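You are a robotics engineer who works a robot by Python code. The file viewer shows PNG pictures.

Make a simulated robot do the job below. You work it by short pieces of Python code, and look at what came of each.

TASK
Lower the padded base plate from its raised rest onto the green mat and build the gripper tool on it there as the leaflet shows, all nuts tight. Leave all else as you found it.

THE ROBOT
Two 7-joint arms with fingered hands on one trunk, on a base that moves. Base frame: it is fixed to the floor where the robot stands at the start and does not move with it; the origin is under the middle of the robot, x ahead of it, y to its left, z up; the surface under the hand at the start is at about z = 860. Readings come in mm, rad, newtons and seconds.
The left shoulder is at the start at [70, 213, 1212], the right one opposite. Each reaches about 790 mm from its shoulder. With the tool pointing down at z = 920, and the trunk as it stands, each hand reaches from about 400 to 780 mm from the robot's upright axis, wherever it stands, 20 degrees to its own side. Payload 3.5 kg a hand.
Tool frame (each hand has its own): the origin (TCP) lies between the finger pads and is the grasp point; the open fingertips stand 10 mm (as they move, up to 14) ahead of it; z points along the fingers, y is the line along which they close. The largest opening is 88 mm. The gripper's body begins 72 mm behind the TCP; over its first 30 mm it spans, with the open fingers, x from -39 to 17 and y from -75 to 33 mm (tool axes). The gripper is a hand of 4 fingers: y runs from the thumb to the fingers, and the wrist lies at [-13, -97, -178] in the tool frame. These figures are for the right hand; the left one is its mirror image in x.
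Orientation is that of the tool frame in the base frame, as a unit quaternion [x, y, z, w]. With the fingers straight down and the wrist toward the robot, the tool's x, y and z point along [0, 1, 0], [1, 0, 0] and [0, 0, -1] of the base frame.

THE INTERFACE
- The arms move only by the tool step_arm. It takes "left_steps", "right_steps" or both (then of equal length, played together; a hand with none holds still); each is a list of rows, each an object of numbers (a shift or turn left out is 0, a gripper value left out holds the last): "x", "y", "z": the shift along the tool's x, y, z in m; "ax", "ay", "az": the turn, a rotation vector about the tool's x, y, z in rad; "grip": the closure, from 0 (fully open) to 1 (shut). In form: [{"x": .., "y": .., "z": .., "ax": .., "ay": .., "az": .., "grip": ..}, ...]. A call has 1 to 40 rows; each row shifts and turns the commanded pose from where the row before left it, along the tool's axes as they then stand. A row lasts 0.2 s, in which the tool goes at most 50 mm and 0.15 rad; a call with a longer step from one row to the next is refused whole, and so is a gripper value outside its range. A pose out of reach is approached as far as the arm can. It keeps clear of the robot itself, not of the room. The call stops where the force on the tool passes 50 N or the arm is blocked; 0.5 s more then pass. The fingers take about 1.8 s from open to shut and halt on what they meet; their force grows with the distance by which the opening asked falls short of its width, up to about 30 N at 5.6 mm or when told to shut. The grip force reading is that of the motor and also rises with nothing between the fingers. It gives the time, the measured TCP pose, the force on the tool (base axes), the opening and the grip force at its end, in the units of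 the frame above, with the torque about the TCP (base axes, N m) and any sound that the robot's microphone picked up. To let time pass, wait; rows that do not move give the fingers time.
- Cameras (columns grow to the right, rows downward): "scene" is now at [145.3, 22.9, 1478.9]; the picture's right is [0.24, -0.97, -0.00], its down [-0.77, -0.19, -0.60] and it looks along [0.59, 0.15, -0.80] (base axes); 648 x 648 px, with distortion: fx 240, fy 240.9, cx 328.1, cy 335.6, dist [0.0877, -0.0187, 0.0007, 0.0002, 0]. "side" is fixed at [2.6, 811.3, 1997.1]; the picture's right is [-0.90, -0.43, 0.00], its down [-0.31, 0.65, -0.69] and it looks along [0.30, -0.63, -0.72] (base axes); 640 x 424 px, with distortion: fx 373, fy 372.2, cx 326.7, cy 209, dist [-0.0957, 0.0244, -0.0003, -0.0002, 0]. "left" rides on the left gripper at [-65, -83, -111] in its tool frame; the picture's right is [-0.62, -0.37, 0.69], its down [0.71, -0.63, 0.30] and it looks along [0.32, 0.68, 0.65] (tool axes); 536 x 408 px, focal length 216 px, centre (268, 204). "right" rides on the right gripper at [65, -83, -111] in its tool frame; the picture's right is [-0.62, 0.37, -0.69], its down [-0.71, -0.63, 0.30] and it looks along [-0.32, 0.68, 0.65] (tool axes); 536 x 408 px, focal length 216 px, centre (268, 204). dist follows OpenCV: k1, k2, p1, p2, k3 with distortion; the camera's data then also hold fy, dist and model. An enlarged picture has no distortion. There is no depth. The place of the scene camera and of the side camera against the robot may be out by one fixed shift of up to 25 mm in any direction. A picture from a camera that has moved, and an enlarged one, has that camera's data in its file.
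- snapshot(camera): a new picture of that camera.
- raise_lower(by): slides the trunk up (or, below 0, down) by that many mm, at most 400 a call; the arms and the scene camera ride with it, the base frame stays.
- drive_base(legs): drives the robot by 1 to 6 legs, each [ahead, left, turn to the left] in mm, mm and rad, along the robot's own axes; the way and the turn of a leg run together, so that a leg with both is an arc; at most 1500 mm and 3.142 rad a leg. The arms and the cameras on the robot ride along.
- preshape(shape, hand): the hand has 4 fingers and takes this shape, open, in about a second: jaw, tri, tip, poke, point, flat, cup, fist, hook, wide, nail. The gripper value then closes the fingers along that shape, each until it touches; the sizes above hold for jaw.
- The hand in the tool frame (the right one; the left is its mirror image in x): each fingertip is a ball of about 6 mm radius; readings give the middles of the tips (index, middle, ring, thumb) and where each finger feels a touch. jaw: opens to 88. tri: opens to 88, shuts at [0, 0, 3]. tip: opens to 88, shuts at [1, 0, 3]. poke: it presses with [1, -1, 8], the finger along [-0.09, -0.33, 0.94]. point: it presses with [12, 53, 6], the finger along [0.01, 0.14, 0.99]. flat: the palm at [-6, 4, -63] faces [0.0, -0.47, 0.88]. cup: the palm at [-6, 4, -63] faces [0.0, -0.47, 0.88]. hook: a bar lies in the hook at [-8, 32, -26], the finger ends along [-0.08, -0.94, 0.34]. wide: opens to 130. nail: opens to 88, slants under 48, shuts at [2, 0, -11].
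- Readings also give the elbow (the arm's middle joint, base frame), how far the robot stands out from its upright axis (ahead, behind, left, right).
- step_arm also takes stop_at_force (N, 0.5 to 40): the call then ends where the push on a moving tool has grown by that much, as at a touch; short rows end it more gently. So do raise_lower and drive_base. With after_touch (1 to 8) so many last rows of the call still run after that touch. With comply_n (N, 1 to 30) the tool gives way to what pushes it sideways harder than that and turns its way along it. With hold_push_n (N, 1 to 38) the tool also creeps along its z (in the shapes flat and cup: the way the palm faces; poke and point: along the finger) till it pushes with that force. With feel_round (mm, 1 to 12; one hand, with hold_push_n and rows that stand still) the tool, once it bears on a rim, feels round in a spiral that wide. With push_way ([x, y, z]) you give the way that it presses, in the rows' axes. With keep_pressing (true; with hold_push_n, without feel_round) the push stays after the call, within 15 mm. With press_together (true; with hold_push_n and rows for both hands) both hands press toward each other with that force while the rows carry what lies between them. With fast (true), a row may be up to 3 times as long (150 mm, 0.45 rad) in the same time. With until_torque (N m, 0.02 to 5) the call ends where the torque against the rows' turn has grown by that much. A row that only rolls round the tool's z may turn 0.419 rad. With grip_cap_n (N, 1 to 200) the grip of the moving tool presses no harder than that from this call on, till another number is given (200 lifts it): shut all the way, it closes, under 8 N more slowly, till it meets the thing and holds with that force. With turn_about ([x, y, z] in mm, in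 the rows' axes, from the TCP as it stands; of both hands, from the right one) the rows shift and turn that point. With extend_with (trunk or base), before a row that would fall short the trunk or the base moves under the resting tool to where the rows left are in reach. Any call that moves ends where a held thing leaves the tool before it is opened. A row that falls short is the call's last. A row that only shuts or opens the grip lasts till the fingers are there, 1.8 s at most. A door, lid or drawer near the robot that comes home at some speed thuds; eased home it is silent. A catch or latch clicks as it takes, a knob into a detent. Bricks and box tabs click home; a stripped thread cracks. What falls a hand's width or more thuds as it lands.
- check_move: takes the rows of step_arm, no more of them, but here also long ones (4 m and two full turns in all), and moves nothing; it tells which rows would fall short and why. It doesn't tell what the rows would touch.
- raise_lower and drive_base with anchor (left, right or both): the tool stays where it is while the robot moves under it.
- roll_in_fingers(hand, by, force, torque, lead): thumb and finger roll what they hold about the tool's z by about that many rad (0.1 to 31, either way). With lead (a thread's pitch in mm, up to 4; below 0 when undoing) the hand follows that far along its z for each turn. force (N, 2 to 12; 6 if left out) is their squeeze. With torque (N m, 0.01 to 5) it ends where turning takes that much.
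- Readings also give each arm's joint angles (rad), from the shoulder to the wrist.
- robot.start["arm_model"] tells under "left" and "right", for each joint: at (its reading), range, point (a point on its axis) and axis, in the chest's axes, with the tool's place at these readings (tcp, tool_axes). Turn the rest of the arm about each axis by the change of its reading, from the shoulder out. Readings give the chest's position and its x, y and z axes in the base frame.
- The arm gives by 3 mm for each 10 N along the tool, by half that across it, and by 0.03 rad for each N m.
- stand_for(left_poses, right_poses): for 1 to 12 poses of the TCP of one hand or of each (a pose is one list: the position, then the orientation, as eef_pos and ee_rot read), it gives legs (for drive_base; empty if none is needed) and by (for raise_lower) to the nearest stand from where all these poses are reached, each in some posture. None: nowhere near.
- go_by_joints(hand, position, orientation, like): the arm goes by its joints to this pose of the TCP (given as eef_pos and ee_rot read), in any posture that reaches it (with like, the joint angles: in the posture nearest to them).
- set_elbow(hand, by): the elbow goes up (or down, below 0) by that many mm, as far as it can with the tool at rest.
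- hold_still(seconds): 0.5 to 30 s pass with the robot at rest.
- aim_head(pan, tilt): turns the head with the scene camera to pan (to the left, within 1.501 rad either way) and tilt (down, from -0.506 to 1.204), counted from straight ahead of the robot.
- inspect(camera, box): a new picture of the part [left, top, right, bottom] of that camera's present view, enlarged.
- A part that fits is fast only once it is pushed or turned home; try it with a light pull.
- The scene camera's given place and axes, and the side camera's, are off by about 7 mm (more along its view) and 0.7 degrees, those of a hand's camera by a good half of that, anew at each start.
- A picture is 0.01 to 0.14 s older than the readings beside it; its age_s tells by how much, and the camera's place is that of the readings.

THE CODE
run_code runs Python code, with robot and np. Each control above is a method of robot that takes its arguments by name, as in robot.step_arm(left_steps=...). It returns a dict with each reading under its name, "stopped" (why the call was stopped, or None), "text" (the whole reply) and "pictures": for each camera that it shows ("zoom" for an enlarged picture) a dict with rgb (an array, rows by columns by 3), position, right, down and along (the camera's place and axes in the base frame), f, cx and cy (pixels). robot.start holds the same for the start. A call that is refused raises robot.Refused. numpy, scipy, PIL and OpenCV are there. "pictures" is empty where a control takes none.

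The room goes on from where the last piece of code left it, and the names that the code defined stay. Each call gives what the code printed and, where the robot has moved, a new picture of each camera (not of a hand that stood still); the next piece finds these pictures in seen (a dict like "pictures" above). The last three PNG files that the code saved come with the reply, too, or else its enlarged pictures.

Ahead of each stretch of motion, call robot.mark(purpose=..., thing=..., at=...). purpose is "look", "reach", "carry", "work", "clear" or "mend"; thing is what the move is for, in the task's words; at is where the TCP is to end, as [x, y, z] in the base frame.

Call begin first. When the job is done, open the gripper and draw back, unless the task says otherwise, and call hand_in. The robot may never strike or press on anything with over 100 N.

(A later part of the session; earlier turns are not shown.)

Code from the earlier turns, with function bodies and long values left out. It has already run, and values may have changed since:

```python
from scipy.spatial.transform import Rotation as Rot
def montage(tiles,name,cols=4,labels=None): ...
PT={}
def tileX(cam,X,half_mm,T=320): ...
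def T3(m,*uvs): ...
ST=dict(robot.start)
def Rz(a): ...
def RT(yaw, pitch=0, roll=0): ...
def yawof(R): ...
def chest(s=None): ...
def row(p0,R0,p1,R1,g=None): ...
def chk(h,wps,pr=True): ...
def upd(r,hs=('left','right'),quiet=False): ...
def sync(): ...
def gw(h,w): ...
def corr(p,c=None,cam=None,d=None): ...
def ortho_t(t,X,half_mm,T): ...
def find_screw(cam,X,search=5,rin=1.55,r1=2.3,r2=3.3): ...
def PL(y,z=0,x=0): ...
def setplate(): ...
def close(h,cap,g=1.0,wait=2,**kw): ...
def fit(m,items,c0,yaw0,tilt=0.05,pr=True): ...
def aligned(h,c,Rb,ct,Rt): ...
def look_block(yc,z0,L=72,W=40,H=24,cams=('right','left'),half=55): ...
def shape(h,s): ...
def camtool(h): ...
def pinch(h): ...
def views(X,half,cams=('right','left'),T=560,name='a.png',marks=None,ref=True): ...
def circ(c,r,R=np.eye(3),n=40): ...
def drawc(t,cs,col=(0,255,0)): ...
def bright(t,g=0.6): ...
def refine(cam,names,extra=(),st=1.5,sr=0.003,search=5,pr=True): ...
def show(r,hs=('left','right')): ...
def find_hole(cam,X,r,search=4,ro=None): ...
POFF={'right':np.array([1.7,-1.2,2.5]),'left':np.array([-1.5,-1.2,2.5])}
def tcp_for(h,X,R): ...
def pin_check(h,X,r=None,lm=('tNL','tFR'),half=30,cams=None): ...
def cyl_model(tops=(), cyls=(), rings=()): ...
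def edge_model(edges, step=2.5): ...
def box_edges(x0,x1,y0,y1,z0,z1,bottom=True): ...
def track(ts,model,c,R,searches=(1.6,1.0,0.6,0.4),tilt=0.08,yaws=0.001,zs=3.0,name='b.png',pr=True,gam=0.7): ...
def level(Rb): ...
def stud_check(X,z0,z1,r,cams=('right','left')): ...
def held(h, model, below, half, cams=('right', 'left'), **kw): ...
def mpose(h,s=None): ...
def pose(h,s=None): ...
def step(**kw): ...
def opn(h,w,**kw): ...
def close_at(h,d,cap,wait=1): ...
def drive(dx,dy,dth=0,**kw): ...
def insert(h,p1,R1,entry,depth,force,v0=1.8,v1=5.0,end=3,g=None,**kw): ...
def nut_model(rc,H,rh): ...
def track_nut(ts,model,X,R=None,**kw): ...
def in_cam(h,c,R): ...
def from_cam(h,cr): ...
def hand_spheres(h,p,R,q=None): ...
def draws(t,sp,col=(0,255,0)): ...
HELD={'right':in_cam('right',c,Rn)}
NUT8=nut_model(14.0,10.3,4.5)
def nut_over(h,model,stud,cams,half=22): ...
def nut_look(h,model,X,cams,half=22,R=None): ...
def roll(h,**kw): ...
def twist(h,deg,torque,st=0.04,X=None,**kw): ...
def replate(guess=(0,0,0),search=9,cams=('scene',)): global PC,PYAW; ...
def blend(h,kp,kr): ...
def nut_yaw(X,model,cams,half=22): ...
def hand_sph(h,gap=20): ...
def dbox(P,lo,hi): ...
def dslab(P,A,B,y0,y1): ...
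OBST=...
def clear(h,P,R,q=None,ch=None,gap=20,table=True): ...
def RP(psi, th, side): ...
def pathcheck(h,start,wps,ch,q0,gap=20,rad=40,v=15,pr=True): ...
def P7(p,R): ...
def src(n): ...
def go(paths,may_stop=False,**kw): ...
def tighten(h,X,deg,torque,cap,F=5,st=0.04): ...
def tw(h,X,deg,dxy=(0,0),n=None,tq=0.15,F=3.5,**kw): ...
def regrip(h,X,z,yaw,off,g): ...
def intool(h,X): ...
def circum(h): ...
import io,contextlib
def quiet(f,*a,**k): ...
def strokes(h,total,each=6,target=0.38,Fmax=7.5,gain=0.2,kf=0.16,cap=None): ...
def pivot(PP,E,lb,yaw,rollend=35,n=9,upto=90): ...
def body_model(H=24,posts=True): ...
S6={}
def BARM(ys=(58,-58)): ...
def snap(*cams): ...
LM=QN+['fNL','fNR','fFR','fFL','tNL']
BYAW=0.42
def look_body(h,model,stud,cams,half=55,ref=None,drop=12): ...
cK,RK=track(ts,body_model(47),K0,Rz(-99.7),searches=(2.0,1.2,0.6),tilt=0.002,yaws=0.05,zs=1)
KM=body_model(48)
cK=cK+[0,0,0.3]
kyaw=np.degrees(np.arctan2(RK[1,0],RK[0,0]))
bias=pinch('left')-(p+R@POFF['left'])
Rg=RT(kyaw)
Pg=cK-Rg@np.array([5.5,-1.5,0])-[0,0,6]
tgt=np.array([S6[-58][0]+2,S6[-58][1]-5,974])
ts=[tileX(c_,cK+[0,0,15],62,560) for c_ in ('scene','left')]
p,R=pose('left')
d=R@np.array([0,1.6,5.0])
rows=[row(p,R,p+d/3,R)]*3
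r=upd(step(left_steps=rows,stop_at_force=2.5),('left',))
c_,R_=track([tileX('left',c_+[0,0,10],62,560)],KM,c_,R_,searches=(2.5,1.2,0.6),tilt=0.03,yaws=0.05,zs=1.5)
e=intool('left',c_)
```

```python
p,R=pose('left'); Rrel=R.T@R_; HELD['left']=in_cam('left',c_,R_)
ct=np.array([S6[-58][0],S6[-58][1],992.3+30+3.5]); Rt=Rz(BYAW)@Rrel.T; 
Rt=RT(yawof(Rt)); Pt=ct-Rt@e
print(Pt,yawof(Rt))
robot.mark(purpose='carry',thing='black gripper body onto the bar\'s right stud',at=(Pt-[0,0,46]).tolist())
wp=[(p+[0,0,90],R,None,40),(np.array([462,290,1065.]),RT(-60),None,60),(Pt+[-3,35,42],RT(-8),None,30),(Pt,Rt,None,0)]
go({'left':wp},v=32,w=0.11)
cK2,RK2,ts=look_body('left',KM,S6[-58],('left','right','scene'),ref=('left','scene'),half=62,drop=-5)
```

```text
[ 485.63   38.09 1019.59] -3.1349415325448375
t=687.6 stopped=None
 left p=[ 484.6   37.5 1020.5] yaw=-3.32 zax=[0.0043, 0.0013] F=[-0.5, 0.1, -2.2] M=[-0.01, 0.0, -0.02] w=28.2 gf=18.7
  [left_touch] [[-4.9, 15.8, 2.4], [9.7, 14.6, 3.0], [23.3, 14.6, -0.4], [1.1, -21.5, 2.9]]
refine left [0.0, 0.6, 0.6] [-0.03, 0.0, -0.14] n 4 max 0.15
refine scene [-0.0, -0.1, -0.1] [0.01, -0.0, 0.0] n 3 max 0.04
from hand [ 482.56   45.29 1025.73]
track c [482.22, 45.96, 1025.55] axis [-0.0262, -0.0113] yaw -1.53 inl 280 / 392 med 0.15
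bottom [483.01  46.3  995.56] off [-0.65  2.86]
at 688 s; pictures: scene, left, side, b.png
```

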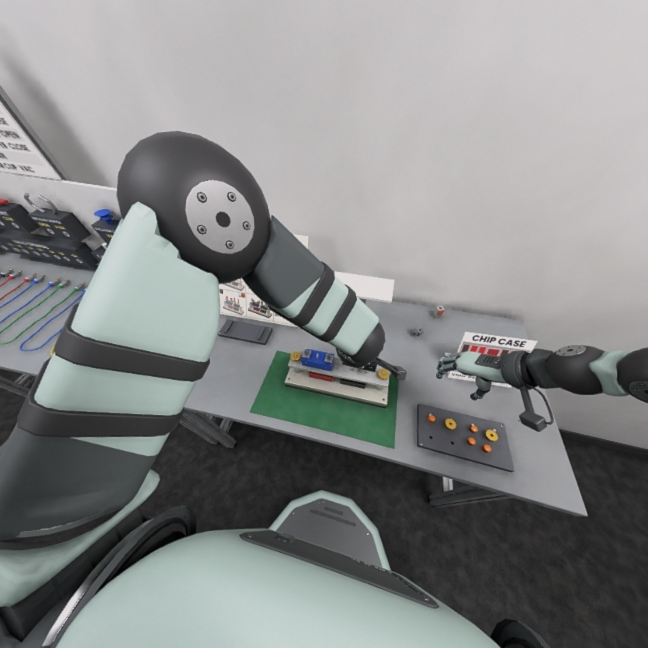

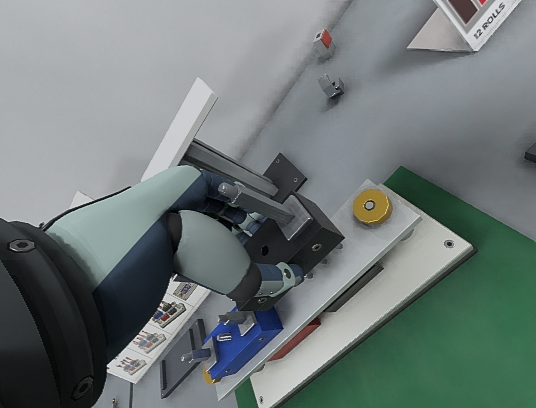

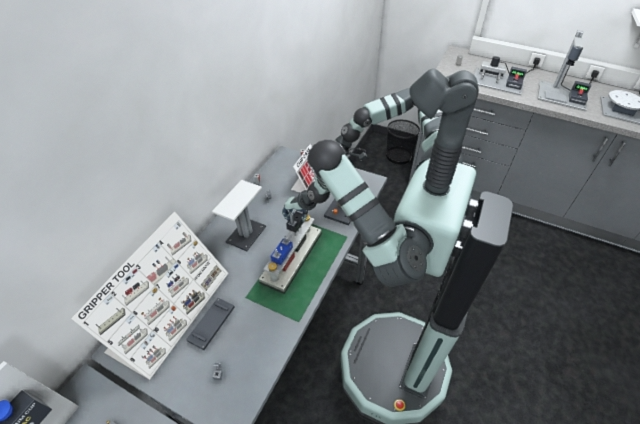

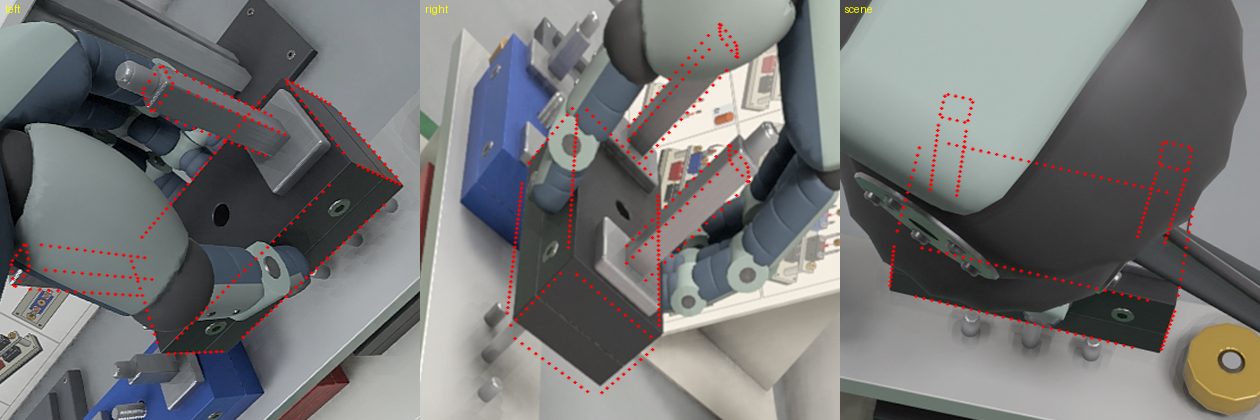

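```python
refine('right',LM)
ts=[tileX(c_,cK2+[0,0,5],62,420) for c_ in ('left','right','scene')]
cK2,RK2=track(ts,KM,cK2,RK2,searches=(2.5,1.5,1.0,0.6,0.4),tilt=0.03,yaws=0.03,zs=2)
print('bottom',(cK2-30*RK2[:,2]).round(2))
X=S6[-58]
tt=[tileX(c_,X+[0,0,14],30,420) for c_ in ('left','right','scene')]
s_,sR_=track(tt[1:],BARM((0,)),X,Rz(BYAW),tilt=0.002,zs=0.01,yaws=0.005,searches=(0.8,0.5,0.4),name='a.png')
cK3,RK3=track(ts[1:],KM,cK2,RK2,searches=(1.0,0.6,0.4),tilt=0.03,yaws=0.03,zs=2,name='c.png'); print('bottom',(cK3-30*RK3[:,2]).round(2))
```

```text
refine right [-1.0, -3.9, -0.0] [-0.09, 0.12, 0.0] n 5 max 0.08
track c [482.27, 45.98, 1026.08] axis [-0.0112, -0.0075] yaw -1.76 inl 373 / 473 med 0.15
bottom [482.61  46.21 996.08]
track c [483.65, 43.45, 950.0] axis [-0.0, 0.0004] yaw 0.43 inl 55 / 59 med 0.10
track c [482.33, 46.43, 1026.29] axis [-0.0051, -0.0002] yaw -1.82 inl 234 / 284 med 0.14
bottom [482.49  46.44 996.29]
at 688 s; pictures: b.png, a.png, c.png
```

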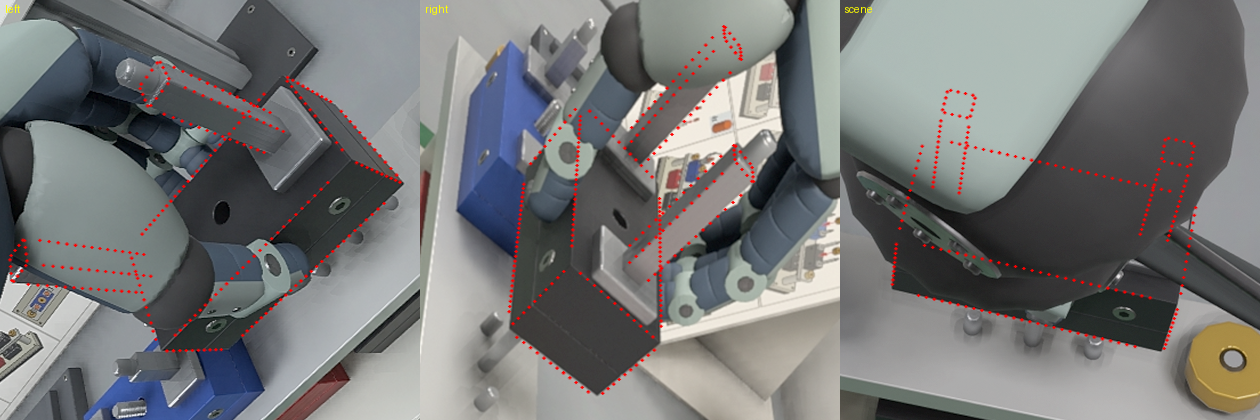

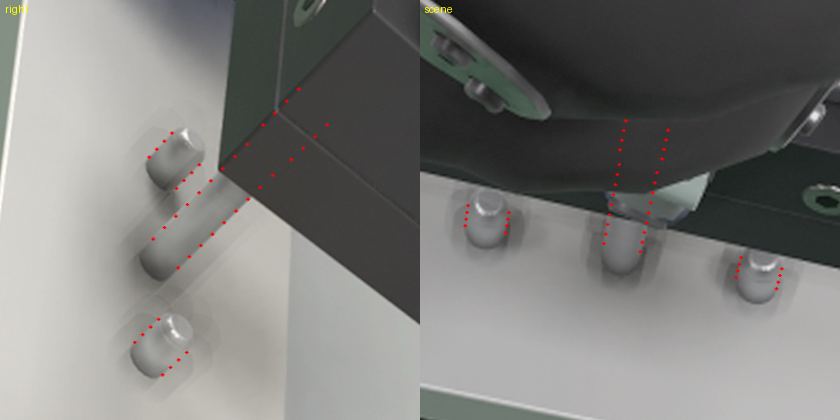

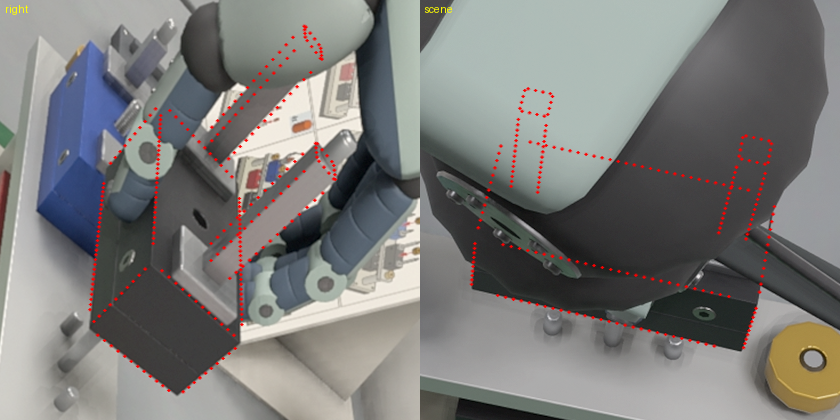

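```python
bot=np.array([482.55,46.35,996.2]); Rb_=Rot.from_rotvec([0.004,-0.008,0]).as_matrix()@Rz(-1.8)
SK=np.array([483.65,43.45,950])
p1,R1=aligned('left',bot,Rb_,np.array([SK[0],SK[1],994.5]),Rz(0.45))
HELD['left']=in_cam('left',bot+30*Rb_[:,2],Rb_)
go({'left':[(p1,R1,None,0)]},v=2,w=0.02,acc=1)
cK4,RK4,ts=look_body('left',KM,SK,('left','right','scene'),ref=('left','right','scene'),half=62,drop=-5)
cK5,RK5=track(ts[1:],KM,cK4,RK4,searches=(1.0,0.6,0.4),tilt=0.03,yaws=0.03,zs=2,name='c.png'); print('bottom',(cK5-30*RK5[:,2]-SK).round(2))
```

```text
t=688.6 stopped=None
 left p=[ 486.1   36.1 1018.1] yaw=-1.13 zax=[-0.0071, 0.0015] F=[0.0, -0.2, -2.1] M=[-0.02, -0.02, 0.01] w=28.2 gf=19.8
  [left_touch] [[-5.4, 15.2, 3.5], [9.8, 14.6, 3.5], [22.5, 14.9, -0.8], [1.0, -22.1, 2.7]]
refine left [0.2, 1.1, 0.0] [-0.03, 0.06, -0.26] n 4 max 0.17
refine right [-1.0, -3.8, 0.1] [-0.12, 0.12, -0.01] n 5 max 0.13
refine scene [0.0, -0.0, -0.2] [0.02, -0.01, 0.0] n 3 max 0.04
from hand [ 482.83   43.84 1025.31]
track c [482.91, 43.68, 1024.83] axis [-0.0074, -0.004] yaw 0.54 inl 324 / 456 med 0.17
bottom [483.13  43.8  994.83] off [-0.52  0.35]
track c [482.88, 43.97, 1025.09] axis [-0.0075, -0.0059] yaw 0.68 inl 227 / 267 med 0.11
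bottom [-0.54  0.69 45.09]
at 689 s; pictures: scene, side, b.png, c.png
```

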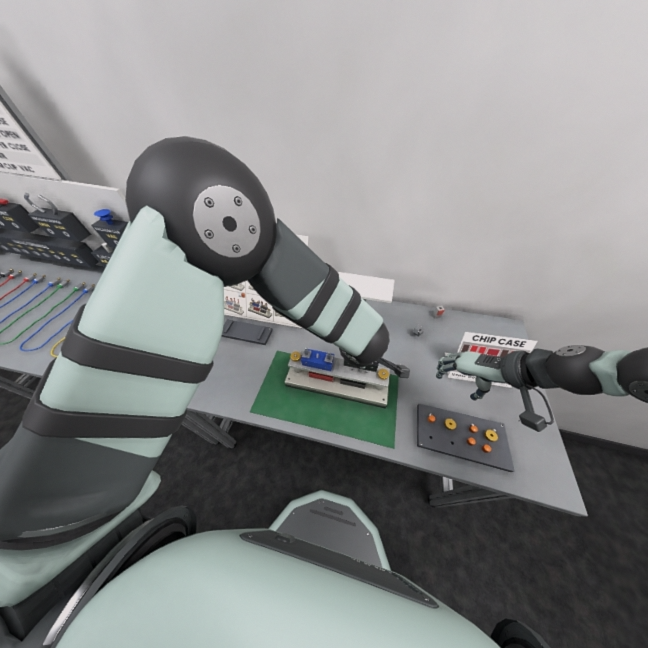

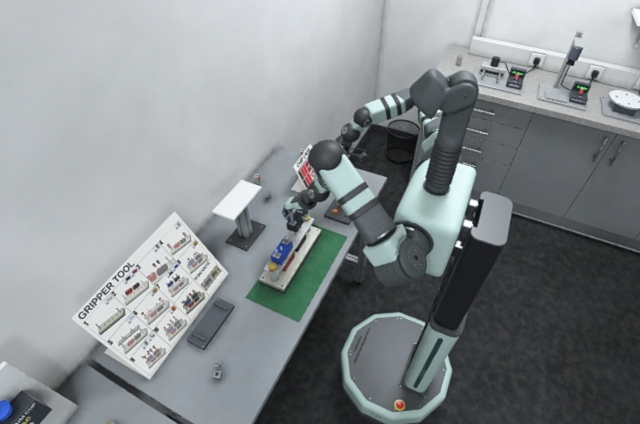

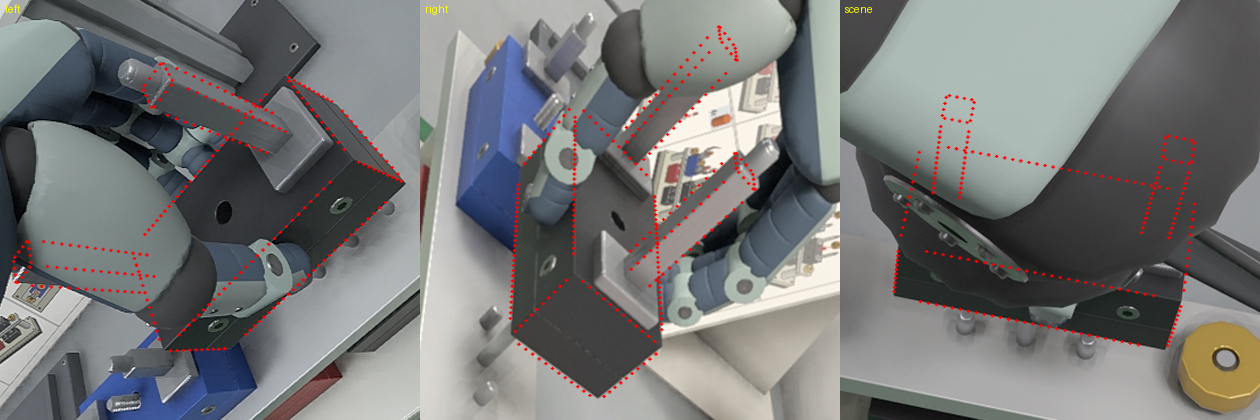

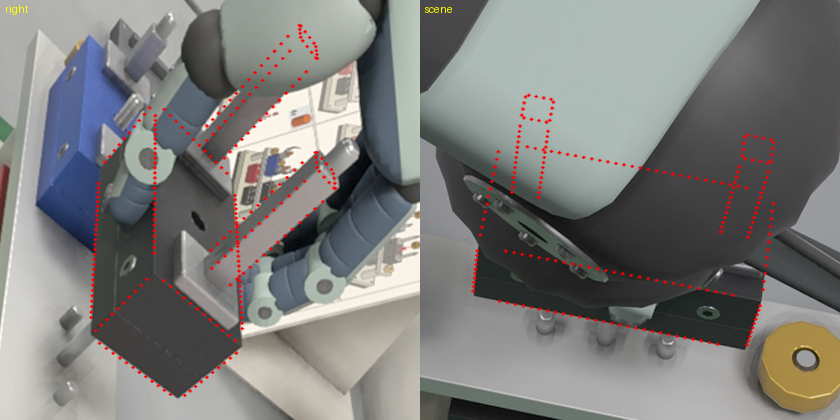

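```python
p,R=pose('left'); p1=p+np.array([0.65,-0.55,0])
r=insert('left',p1,R,entry=7,depth=47.5,force=6,v0=1.8,v1=5,end=9)
print(r.get('heard'))
snap('left','scene','right'); refine('right',LM); refine('scene',LM)
cg=np.array([SK[0],SK[1],1024.9-(p1[2]-mpose('left')[0][2])])
ts=[tileX(c_,cg+[0,0,5],62,420) for c_ in ('right','scene')]
cK6,RK6=track(ts,KM,cg,Rz(0.45),searches=(2.5,1.2,0.6),tilt=0.02,yaws=0.02,zs=3)
```

```text
t=693.0 stopped=stopped in row 19 (left hand): the force on the tool changed by as much as was asked; the commanded pose now lies on the row's line, as far along as the tool got
 left p=[487.2  35.1 975.1] yaw=-1.13 zax=[-0.0028, 0.0029] F=[0.1, 0.3, -0.8] M=[0.0, -0.05, 0.02] w=21.6 gf=18.7
  [left_touch] [[-5.1, 15.5, 3.0], [9.0, 14.6, 9.4], [23.8, 14.5, 1.0], [0.0, -22.6, 3.1]]
went down 43.1 of 47.5
None
refine right [-1.0, -4.0, 0.0] [-0.09, 0.12, 0.01] n 5 max 0.1
refine scene [0.2, 0.1, -0.1] [0.0, 0.01, -0.01] n 4 max 0.05
track c [483.95, 44.25, 980.09] axis [0.0102, 0.0135] yaw 1.04 inl 172 / 236 med 0.16
at 693 s; pictures: scene, left, side, b.png
```

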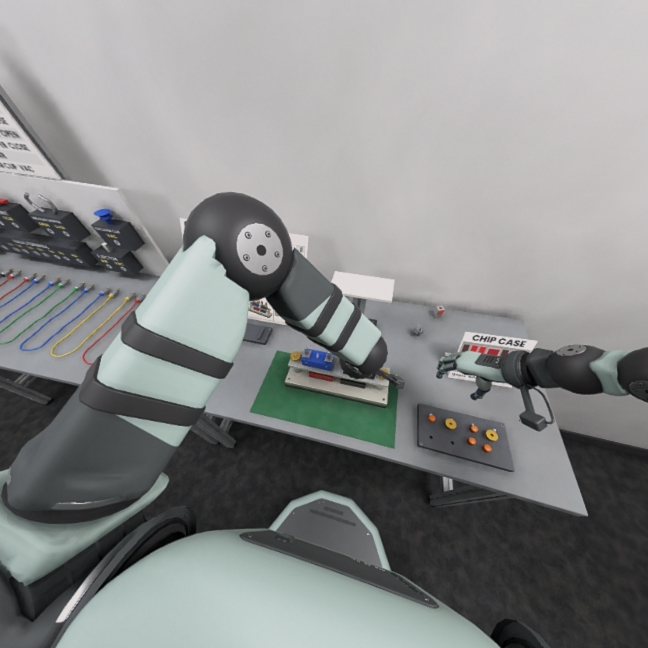

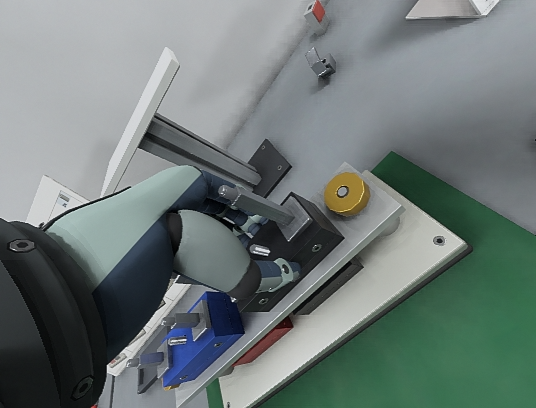

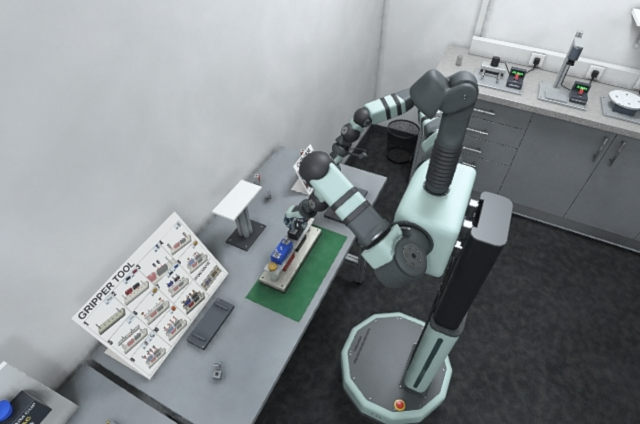

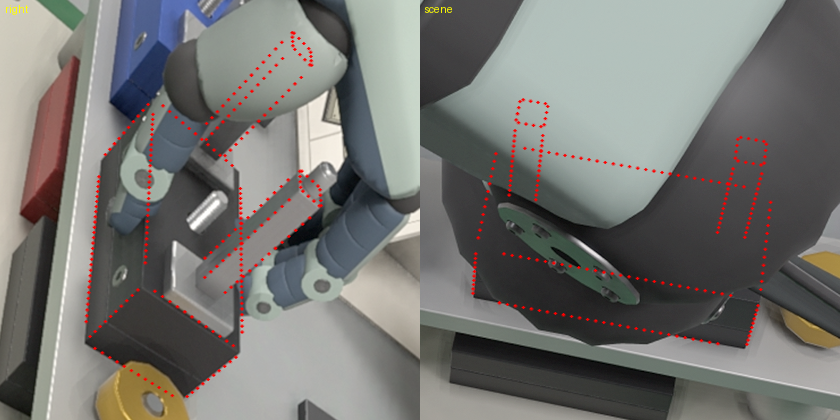

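```python
robot.mark(purpose='clear',thing='black gripper body',at=[480,370,1080])
opn('left',62); blend('left',0.5,0.3)
p,R=pose('left')
wp=[(p+[0,0,85],R,None,25),(np.array([470,200,1085.]),RT(-40),None,60),(np.array([490,370,1070.]),RT(-72),None,0)]
go({'left':wp},v=38,w=0.12)
shape('right','tip')
sync()
for c_ in ('scene','left','right'): refine(c_,LM+['tFR'])
T1=PT['nT1']
ts=[tileX(c_,T1-[0,0,6],24,560) for c_ in ('scene','right')]
montage(ts,'a.png',cols=2)
print(NUT8.__closure__ and [c.cell_contents for c in NUT8.__closure__][:0])
```

```text
t=698.7 stopped=None
 left p=[ 490.9  370.1 1068.2] yaw=-72.05 zax=[0.0003, -0.002] F=[0.2, -1.0, 0.2] M=[0.04, 0.03, -0.01] w=62.4 gf=0.1
t=699.6 stopped=None
 right p=[ 455.7 -169.8 1029.1] yaw=59.73 zax=[0.001, 0.0039] F=[0.0, 0.5, 0.1] M=[0.03, 0.03, 0.01] w=85.9 gf=0.0
[[0.0, 48.3, 2.7], [-7.6, -2.9, -39.0], [-21.2, -6.0, -42.0], [-0.3, -50.2, 1.9]]
refine scene [0.3, 0.3, -0.1] [-0.02, 0.03, -0.0] n 8 max 0.16
refine left [0.9, -0.1, -0.3] [0.05, 0.03, -0.08] n 6 max 0.12
refine right [-0.9, -2.0, 0.9] [-0.04, 0.07, 0.06] n 5 max 0.12
[]
at 700 s; pictures: scene, right, left, side, a.png
```

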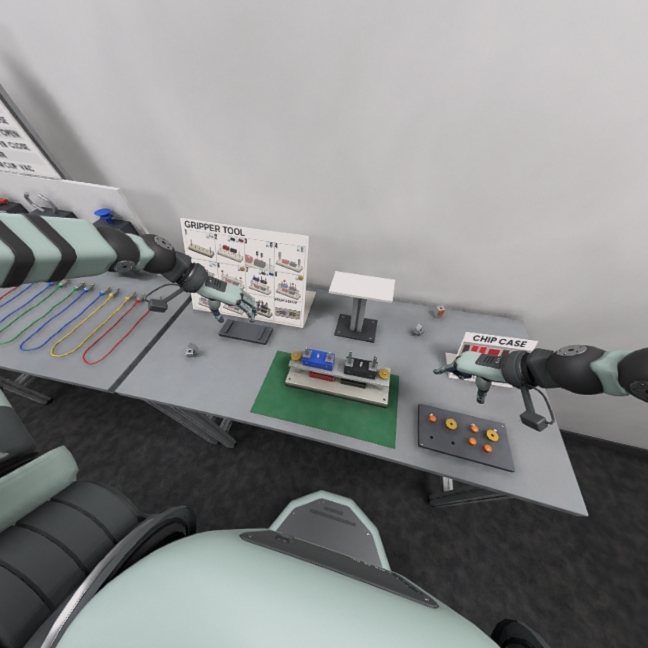

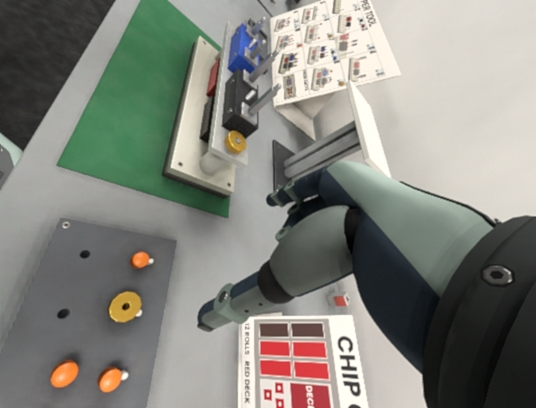

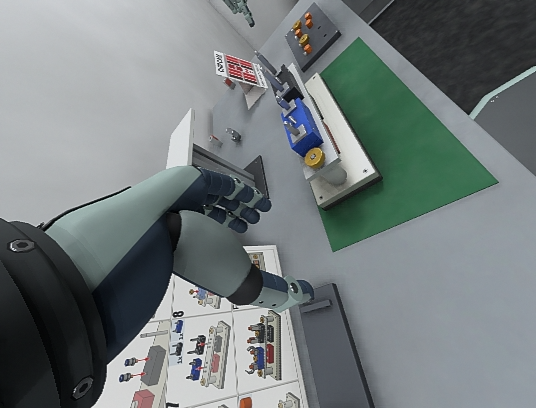

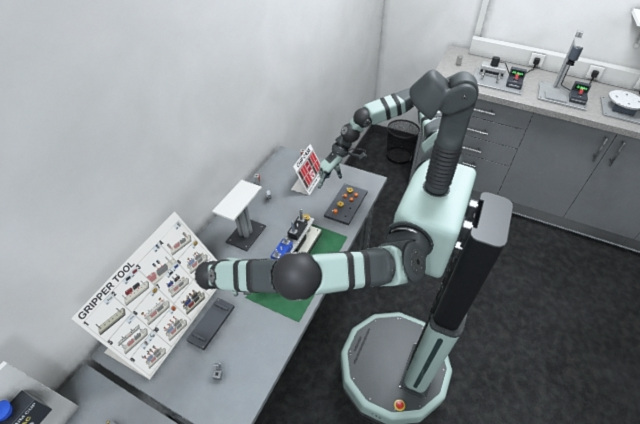

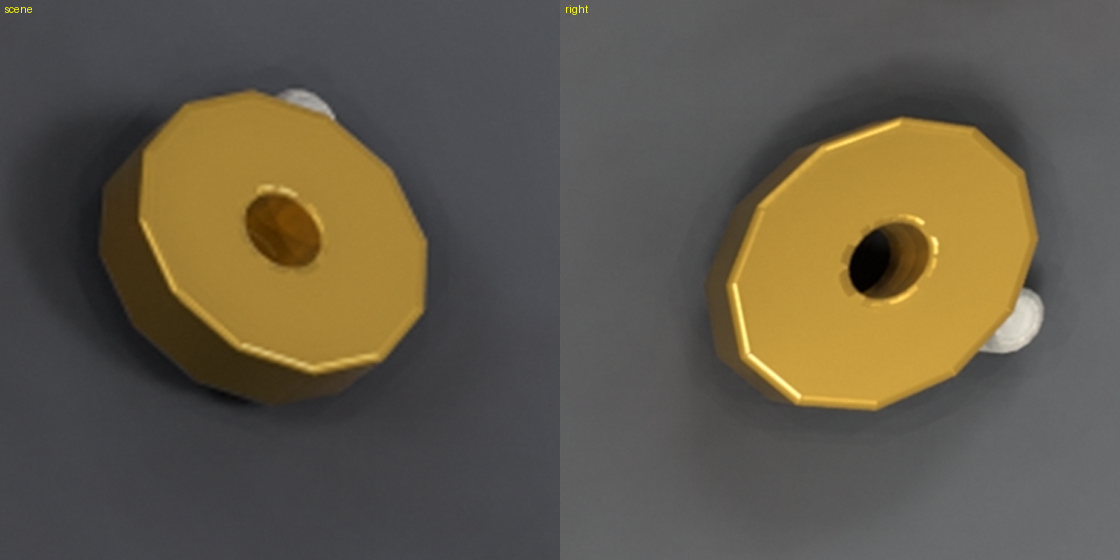

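```python
best=[]
for rc in (12.6,12.9,13.2):
    for H in (10,11,12,13,14):
        buf=io.StringIO()
        with contextlib.redirect_stdout(buf): c_,R_=track(ts,nut_model(rc,H,3.5),T1,Rz(15),searches=(2.0,1.0,0.5),tilt=0.002,yaws=0.2)
        s=buf.getvalue(); best.append((int(s.split('inl')[1].split('/')[0]),rc,H,s.strip()))
for b in sorted(best,reverse=True)[:5]: print(b)
print('peg',T3('a.png',(302,110),(1017,315)))
print(T3('a.png',(284,229),(890,260)))
```

```text
(133, 12.6, 13, 'track c [423.35, -207.92, 888.9] axis [-0.0333, 0.002] yaw 13.60 inl 133 / 161 med 0.14')
(132, 13.2, 10, 'track c [423.67, -208.01, 887.85] axis [0.0007, -0.0004] yaw 18.18 inl 132 / 152 med 0.14')
(131, 12.6, 11, 'track c [423.4, -207.89, 888.42] axis [-0.0001, 0.0008] yaw 15.27 inl 131 / 166 med 0.16')
(129, 12.9, 11, 'track c [423.59, -208.02, 888.11] axis [-0.0002, 0.0005] yaw 16.13 inl 129 / 151 med 0.14')
(124, 12.9, 10, 'track c [423.56, -208.03, 887.93] axis [0.0002, 0.0003] yaw 15.74 inl 124 / 147 med 0.16')
peg (array([ 438.24, -212.69,  881.88]), [0.2, 0.2])
(array([ 423.72, -207.7 ,  888.42]), [0.0, 0.0])
at 700 s; pictures: b.png
```

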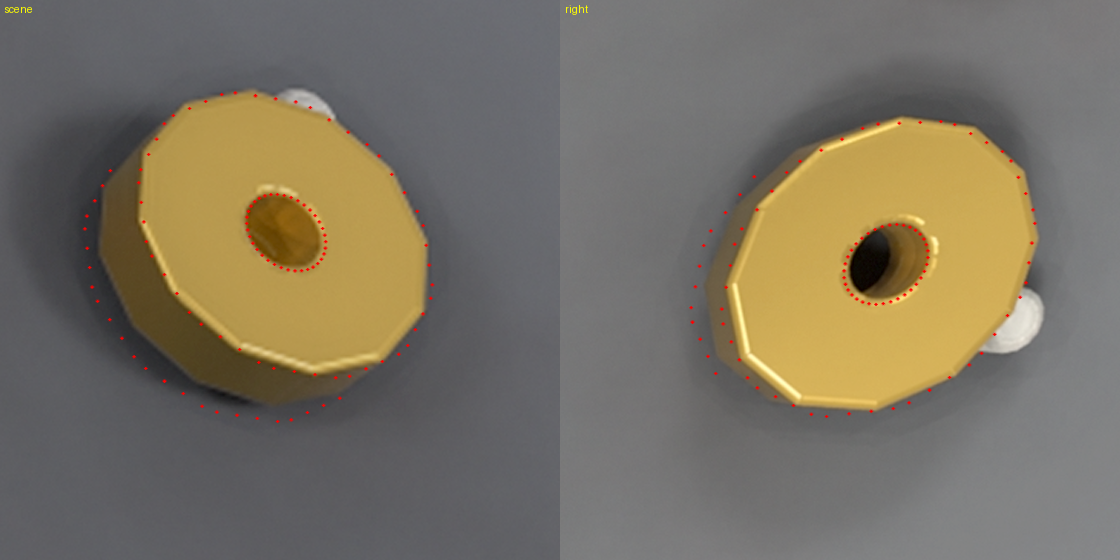

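```python
em=[c.cell_contents for c in NUT8.__closure__]
for f in em:
    for c in f.__closure__:
        v=c.cell_contents
        print(str(v)[:200])
T1=np.array([423.6,-207.9,888.4]); T2=PT['nT2']
montage([bright(tileX(c_,X-[0,0,7],24,400),0.6) for X in (T1,T2) for c_ in ('scene','left','side')],'a.png',cols=3)
```

```text
()
()
[(0, 4.5)]
[(array([14. ,  0. , -0.3]), array([12.12,  7.  , -0.3 ]), [array([0.97, 0.26, 0.  ]), (0, 0, 1)]), (array([ 14.,   0., -10.]), array([ 12.12,   7.  , -10.  ]), [array([0.97, 0.26, 0.  ])]), (array([1
2.5
at 700 s; pictures: a.png
```

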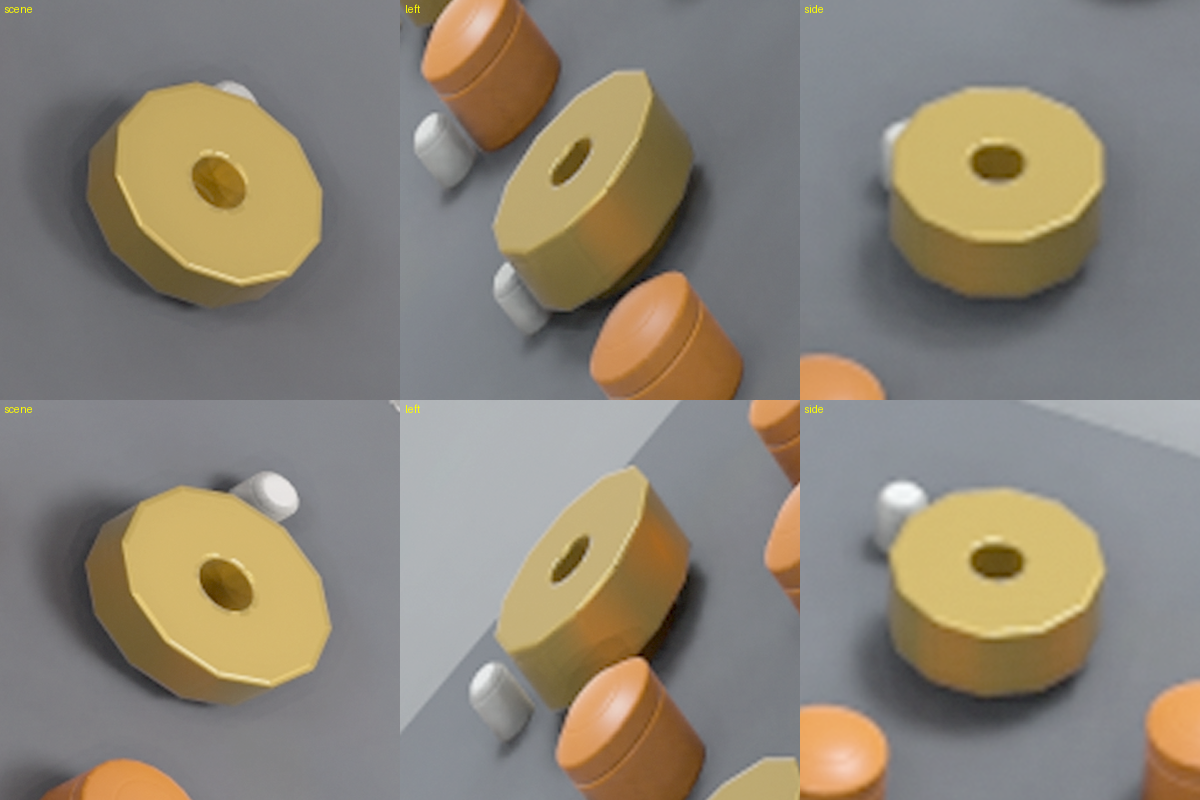

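```python
NUT6=nut_model(13.0,10.3,3.5)
ts=[tileX(c_,T1-[0,0,6],22,420) for c_ in ('scene','right','left')]
cN,RN=track_nut(ts,NUT6,T1,Rz(16),tilt=0.002)
ny=np.degrees(np.arctan2(RN[1,0],RN[0,0])); gy=ny+45; print(gy)
p,R=pose('right'); bias=pinch('right')-(p+R@POFF['right']); print('bias',bias)
Rg=RT(gy); Pg=tcp_for('right',cN-[0,0,4.7]-bias*[1,1,0],Rg)
print(chk('right',[(Pg+[0,0,40],Rg),(Pg,Rg)],pr=False)['text'][:60])
robot.mark(purpose='reach',thing='first small nut on the tray',at=Pg.tolist())
go({'right':[(Pg+[0,0,45],Rg,gw('right',44),20),(Pg+[0,0,1],Rg,gw('right',38),0)]},v=24)
snap('right','scene'); refine('right',LM+['tFR']); refine('scene',LM+['tFR'])
ts=[tileX(c_,cN-[0,0,6],22,420) for c_ in ('scene','right')]
cN2,RN2=track_nut(ts,NUT6,cN,RN,tilt=0.002); print('nut top in tool',intool('right',cN2),ST['right_fingertips'])
```

```text
track c [423.76, -207.72, 888.19] axis [0.0005, 0.0134] yaw 9.06 inl 295 / 308 med 0.08
54.05725057335165
bias [ 1.08  0.96 -0.16]
every row is in reach
right fingertips at the last pose, as 
t=702.1 stopped=None
 right p=[ 425.1 -207.5  885.8] yaw=53.89 zax=[0.0012, 0.0038] F=[-0.1, -0.6, 0.4] M=[-0.02, 0.02, 0.03] w=36.9 gf=0.0
refine right [0.4, -1.2, 0.4] [-0.06, 0.05, -0.04] n 6 max 0.1
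refine scene [0.4, 0.1, -0.1] [0.01, 0.03, 0.0] n 7 max 0.2
track c [423.58, -207.58, 888.35] axis [-0.0002, 0.0117] yaw 8.74 inl 202 / 208 med 0.11
nut top in tool [ 1.92 -1.27 -2.02] [[0.1, 24.3, 3.1], [-6.9, -2.9, -39.4], [-21.1, -6.4, -46.4], [-0.3, -24.5, 2.6]]
at 702 s; pictures: scene, right, side, b.png
```

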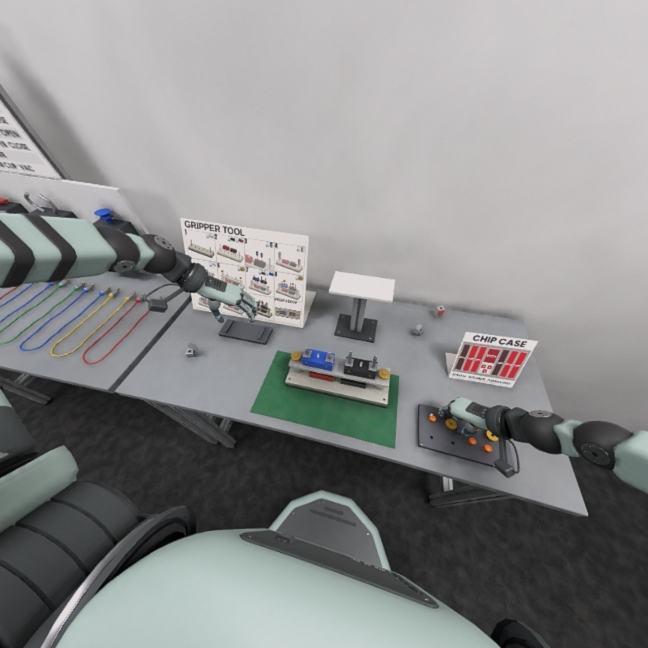

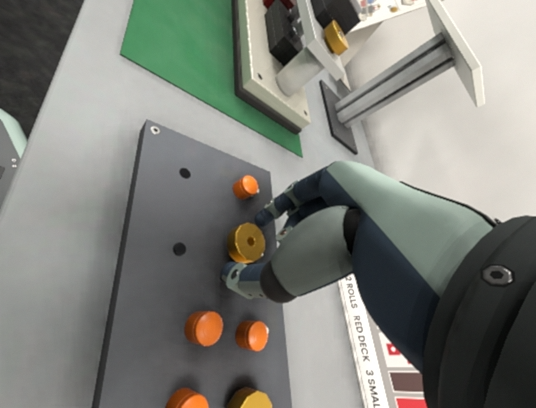

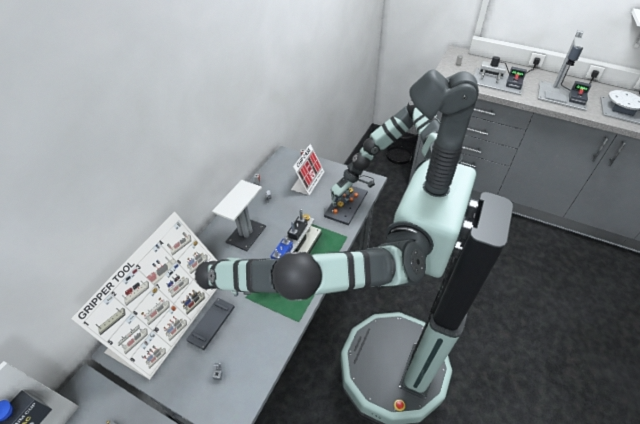

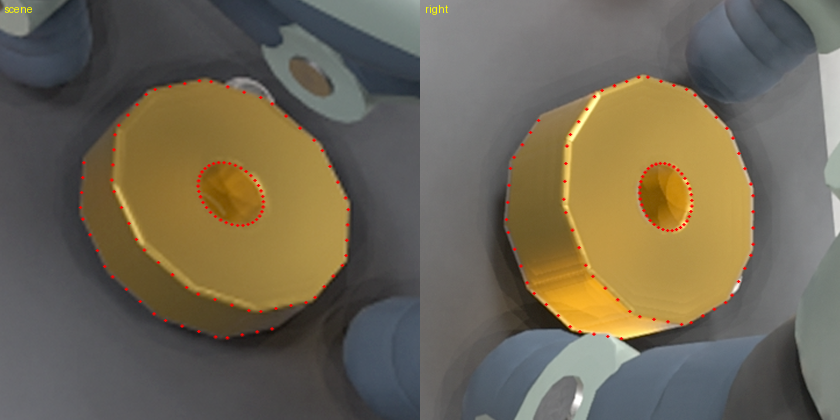

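```python
p,R=pose('right')
close_at('right',R@np.array([0.7,-0.2,0]),10,wait=2)
print(ST['right_fingertips'])
snap('right')
c_,R_=track([tileX('right',cN2-[0,0,6],22,420)],NUT6,cN2,RN2,searches=(1.6,1.0,0.5),tilt=0.05,yaws=0.1,zs=1)
e=intool('right',c_); print('nut top in tool',e); HELD['right']=in_cam('right',c_,R_)
SB=np.array([482.75,159.42,992.3]); SK=np.array([483.65,43.45,992.3])
Rt=RT(40); Pt=SB+[0,0,14+2.5]-Rt@e
p,R=pose('right')
wp=[(p+[0,0,50],R,None,25),(np.array([425,-120,1040.]),RT(52),None,60),(np.array([440,90,1075.]),RT(42),None,50),(Pt+[0,0,40],Rt,None,20),(Pt,Rt,None,0)]
OBST['tool']=lambda W: np.minimum.reduce([dbox(W,np.array([455,-45,860]),np.array([511,248,965])),dbox(W,np.array([463,0,950]),np.array([503,202,985]))]+[dbox(W,np.array([478,y-5,980]),np.array([488,y+5,z])) for y,z in ((12.5,1037),(74.5,1037),(128.5,1013),(190.5,1013))]) 
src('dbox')
```

```text
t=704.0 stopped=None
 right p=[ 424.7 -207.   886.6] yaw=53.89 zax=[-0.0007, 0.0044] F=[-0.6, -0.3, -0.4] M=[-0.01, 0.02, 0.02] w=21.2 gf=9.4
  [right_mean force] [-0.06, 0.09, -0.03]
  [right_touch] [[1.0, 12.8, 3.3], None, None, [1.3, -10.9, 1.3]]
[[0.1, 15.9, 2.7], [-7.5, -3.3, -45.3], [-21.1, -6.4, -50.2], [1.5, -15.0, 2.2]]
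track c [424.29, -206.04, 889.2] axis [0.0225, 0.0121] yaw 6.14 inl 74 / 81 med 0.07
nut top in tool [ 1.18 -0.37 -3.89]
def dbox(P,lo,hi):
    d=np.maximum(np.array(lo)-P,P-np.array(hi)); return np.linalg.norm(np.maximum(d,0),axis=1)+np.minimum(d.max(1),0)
at 704 s; pictures: scene, right, side, b.png
```

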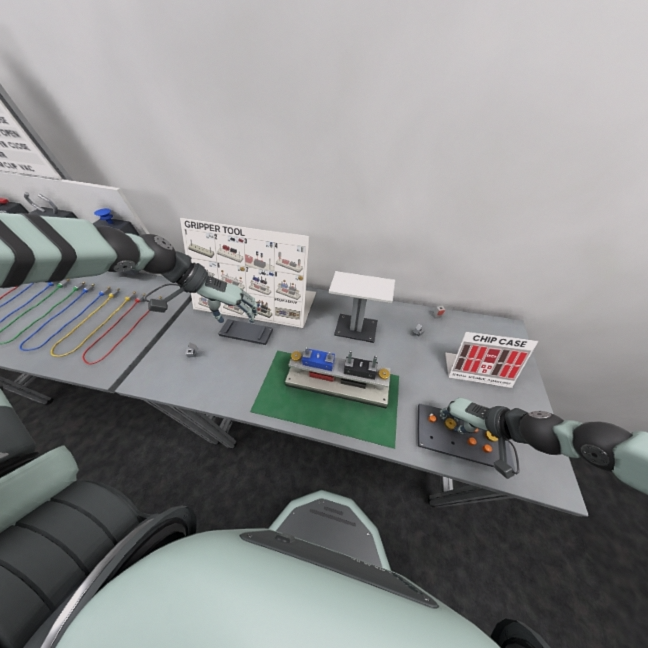

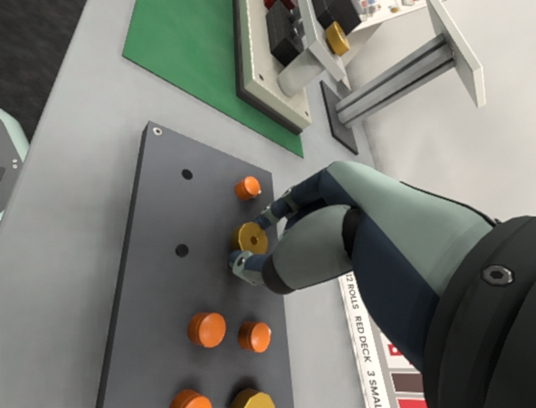

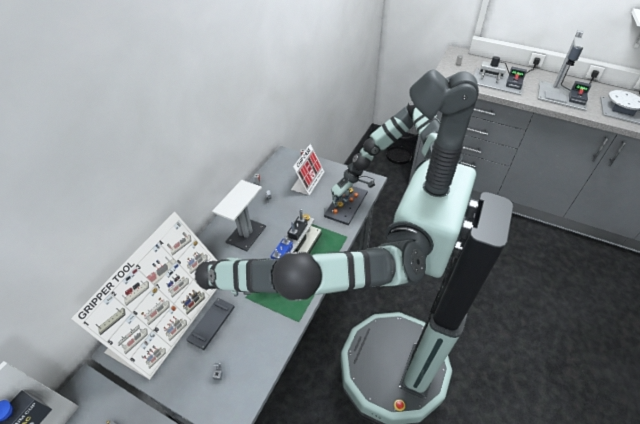

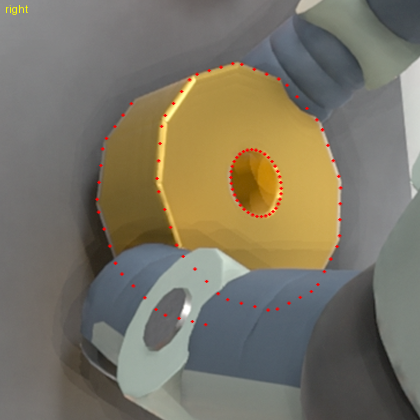

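```python
e[2]=-2.0
Pt=SB+[0,0,14+2.5]-Rt@e
wp=[(p+[0,0,50],R,None,25),(np.array([420,-110,1030.]),RT(52),None,60),(np.array([432,90,1068.]),RT(42),None,50),(Pt+[0,0,38],Rt,None,22),(Pt,Rt,None,0)]
pathcheck('right',(p,R),wp,chest(ST),np.array(ST['right_joint angles']),gap=16)
robot.mark(purpose='carry',thing='small nut onto the blue body\'s stud',at=(Pt-[0,0,11]).tolist())
go({'right':wp},v=32,w=0.11)
def look_small(h,model,stud,cams,half=22,H=14,**kw):
    snap(*cams)
    for c in cams:
        if c!='side': refine(c,LM)
    c,Rb=from_cam(h,HELD[h]); print('from hand',c.round(2))
    ts=[tileX(c_,c-[0,0,9],half,420) for c_ in cams]
    c,Rb=track(ts,model,c,Rb,searches=(2.5,1.6,1.0,0.6,0.4),**dict(dict(tilt=0.06,yaws=0.1,zs=3),**kw))
    bot=c-H*Rb[:,2]; print('bottom',bot.round(2),'off',(bot-stud).round(2))
    HELD[h]=in_cam(h,c,Rb)
    return c,Rb,ts
cN3,RN3,ts=look_small('right',NUT6,SB,('scene','right','left'))
s_,_=track([tileX(c_,SB-[0,0,6],12,300) for c_ in ('scene','right','left')],cyl_model(cyls=[(-11,-2,3.0)]),SB,np.eye(3),tilt=0.001,zs=0.01,searches=(1.0,0.6,0.4),name='a.png')
```

```text
right ikerr 0.1 [1.9, -0.03, 1.06, 1.64, 0.67, 0.24, -0.59] {'table': (34, 11, [424.0, -207.0, 889.0]), 'tool': (10, 14, [484.0, 159.0, 1017.0])}
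t=708.9 stopped=None
 right p=[ 483.5  158.1 1007.1] yaw=39.84 zax=[0.0, 0.0] F=[-0.1, -0.5, -0.3] M=[0.01, 0.02, -0.01] w=21.3 gf=9.6
  [right_touch] [[-0.2, 12.7, 2.3], None, None, [1.3, -10.9, 1.4]]
refine scene [0.2, 0.0, -0.2] [0.01, 0.0, -0.0] n 3 max 0.05
refine right [-0.6, -1.2, 0.8] [-0.06, 0.04, -0.02] n 3 max 0.13
refine left [-0.5, 1.0, -0.7] [0.13, 0.04, -0.04] n 5 max 0.1
from hand [ 484.02  159.57 1011.01]
track c [485.44, 159.66, 1009.46] axis [0.0137, 0.0033] yaw -8.53 inl 195 / 216 med 0.11
bottom [485.25 159.62 995.46] off [2.5  0.2  3.16]
track c [482.8, 159.46, 992.3] axis [0.0, 0.0] yaw -0.00 inl 16 / 16 med 0.03
at 709 s; pictures: scene, right, side, b.png, a.png
```

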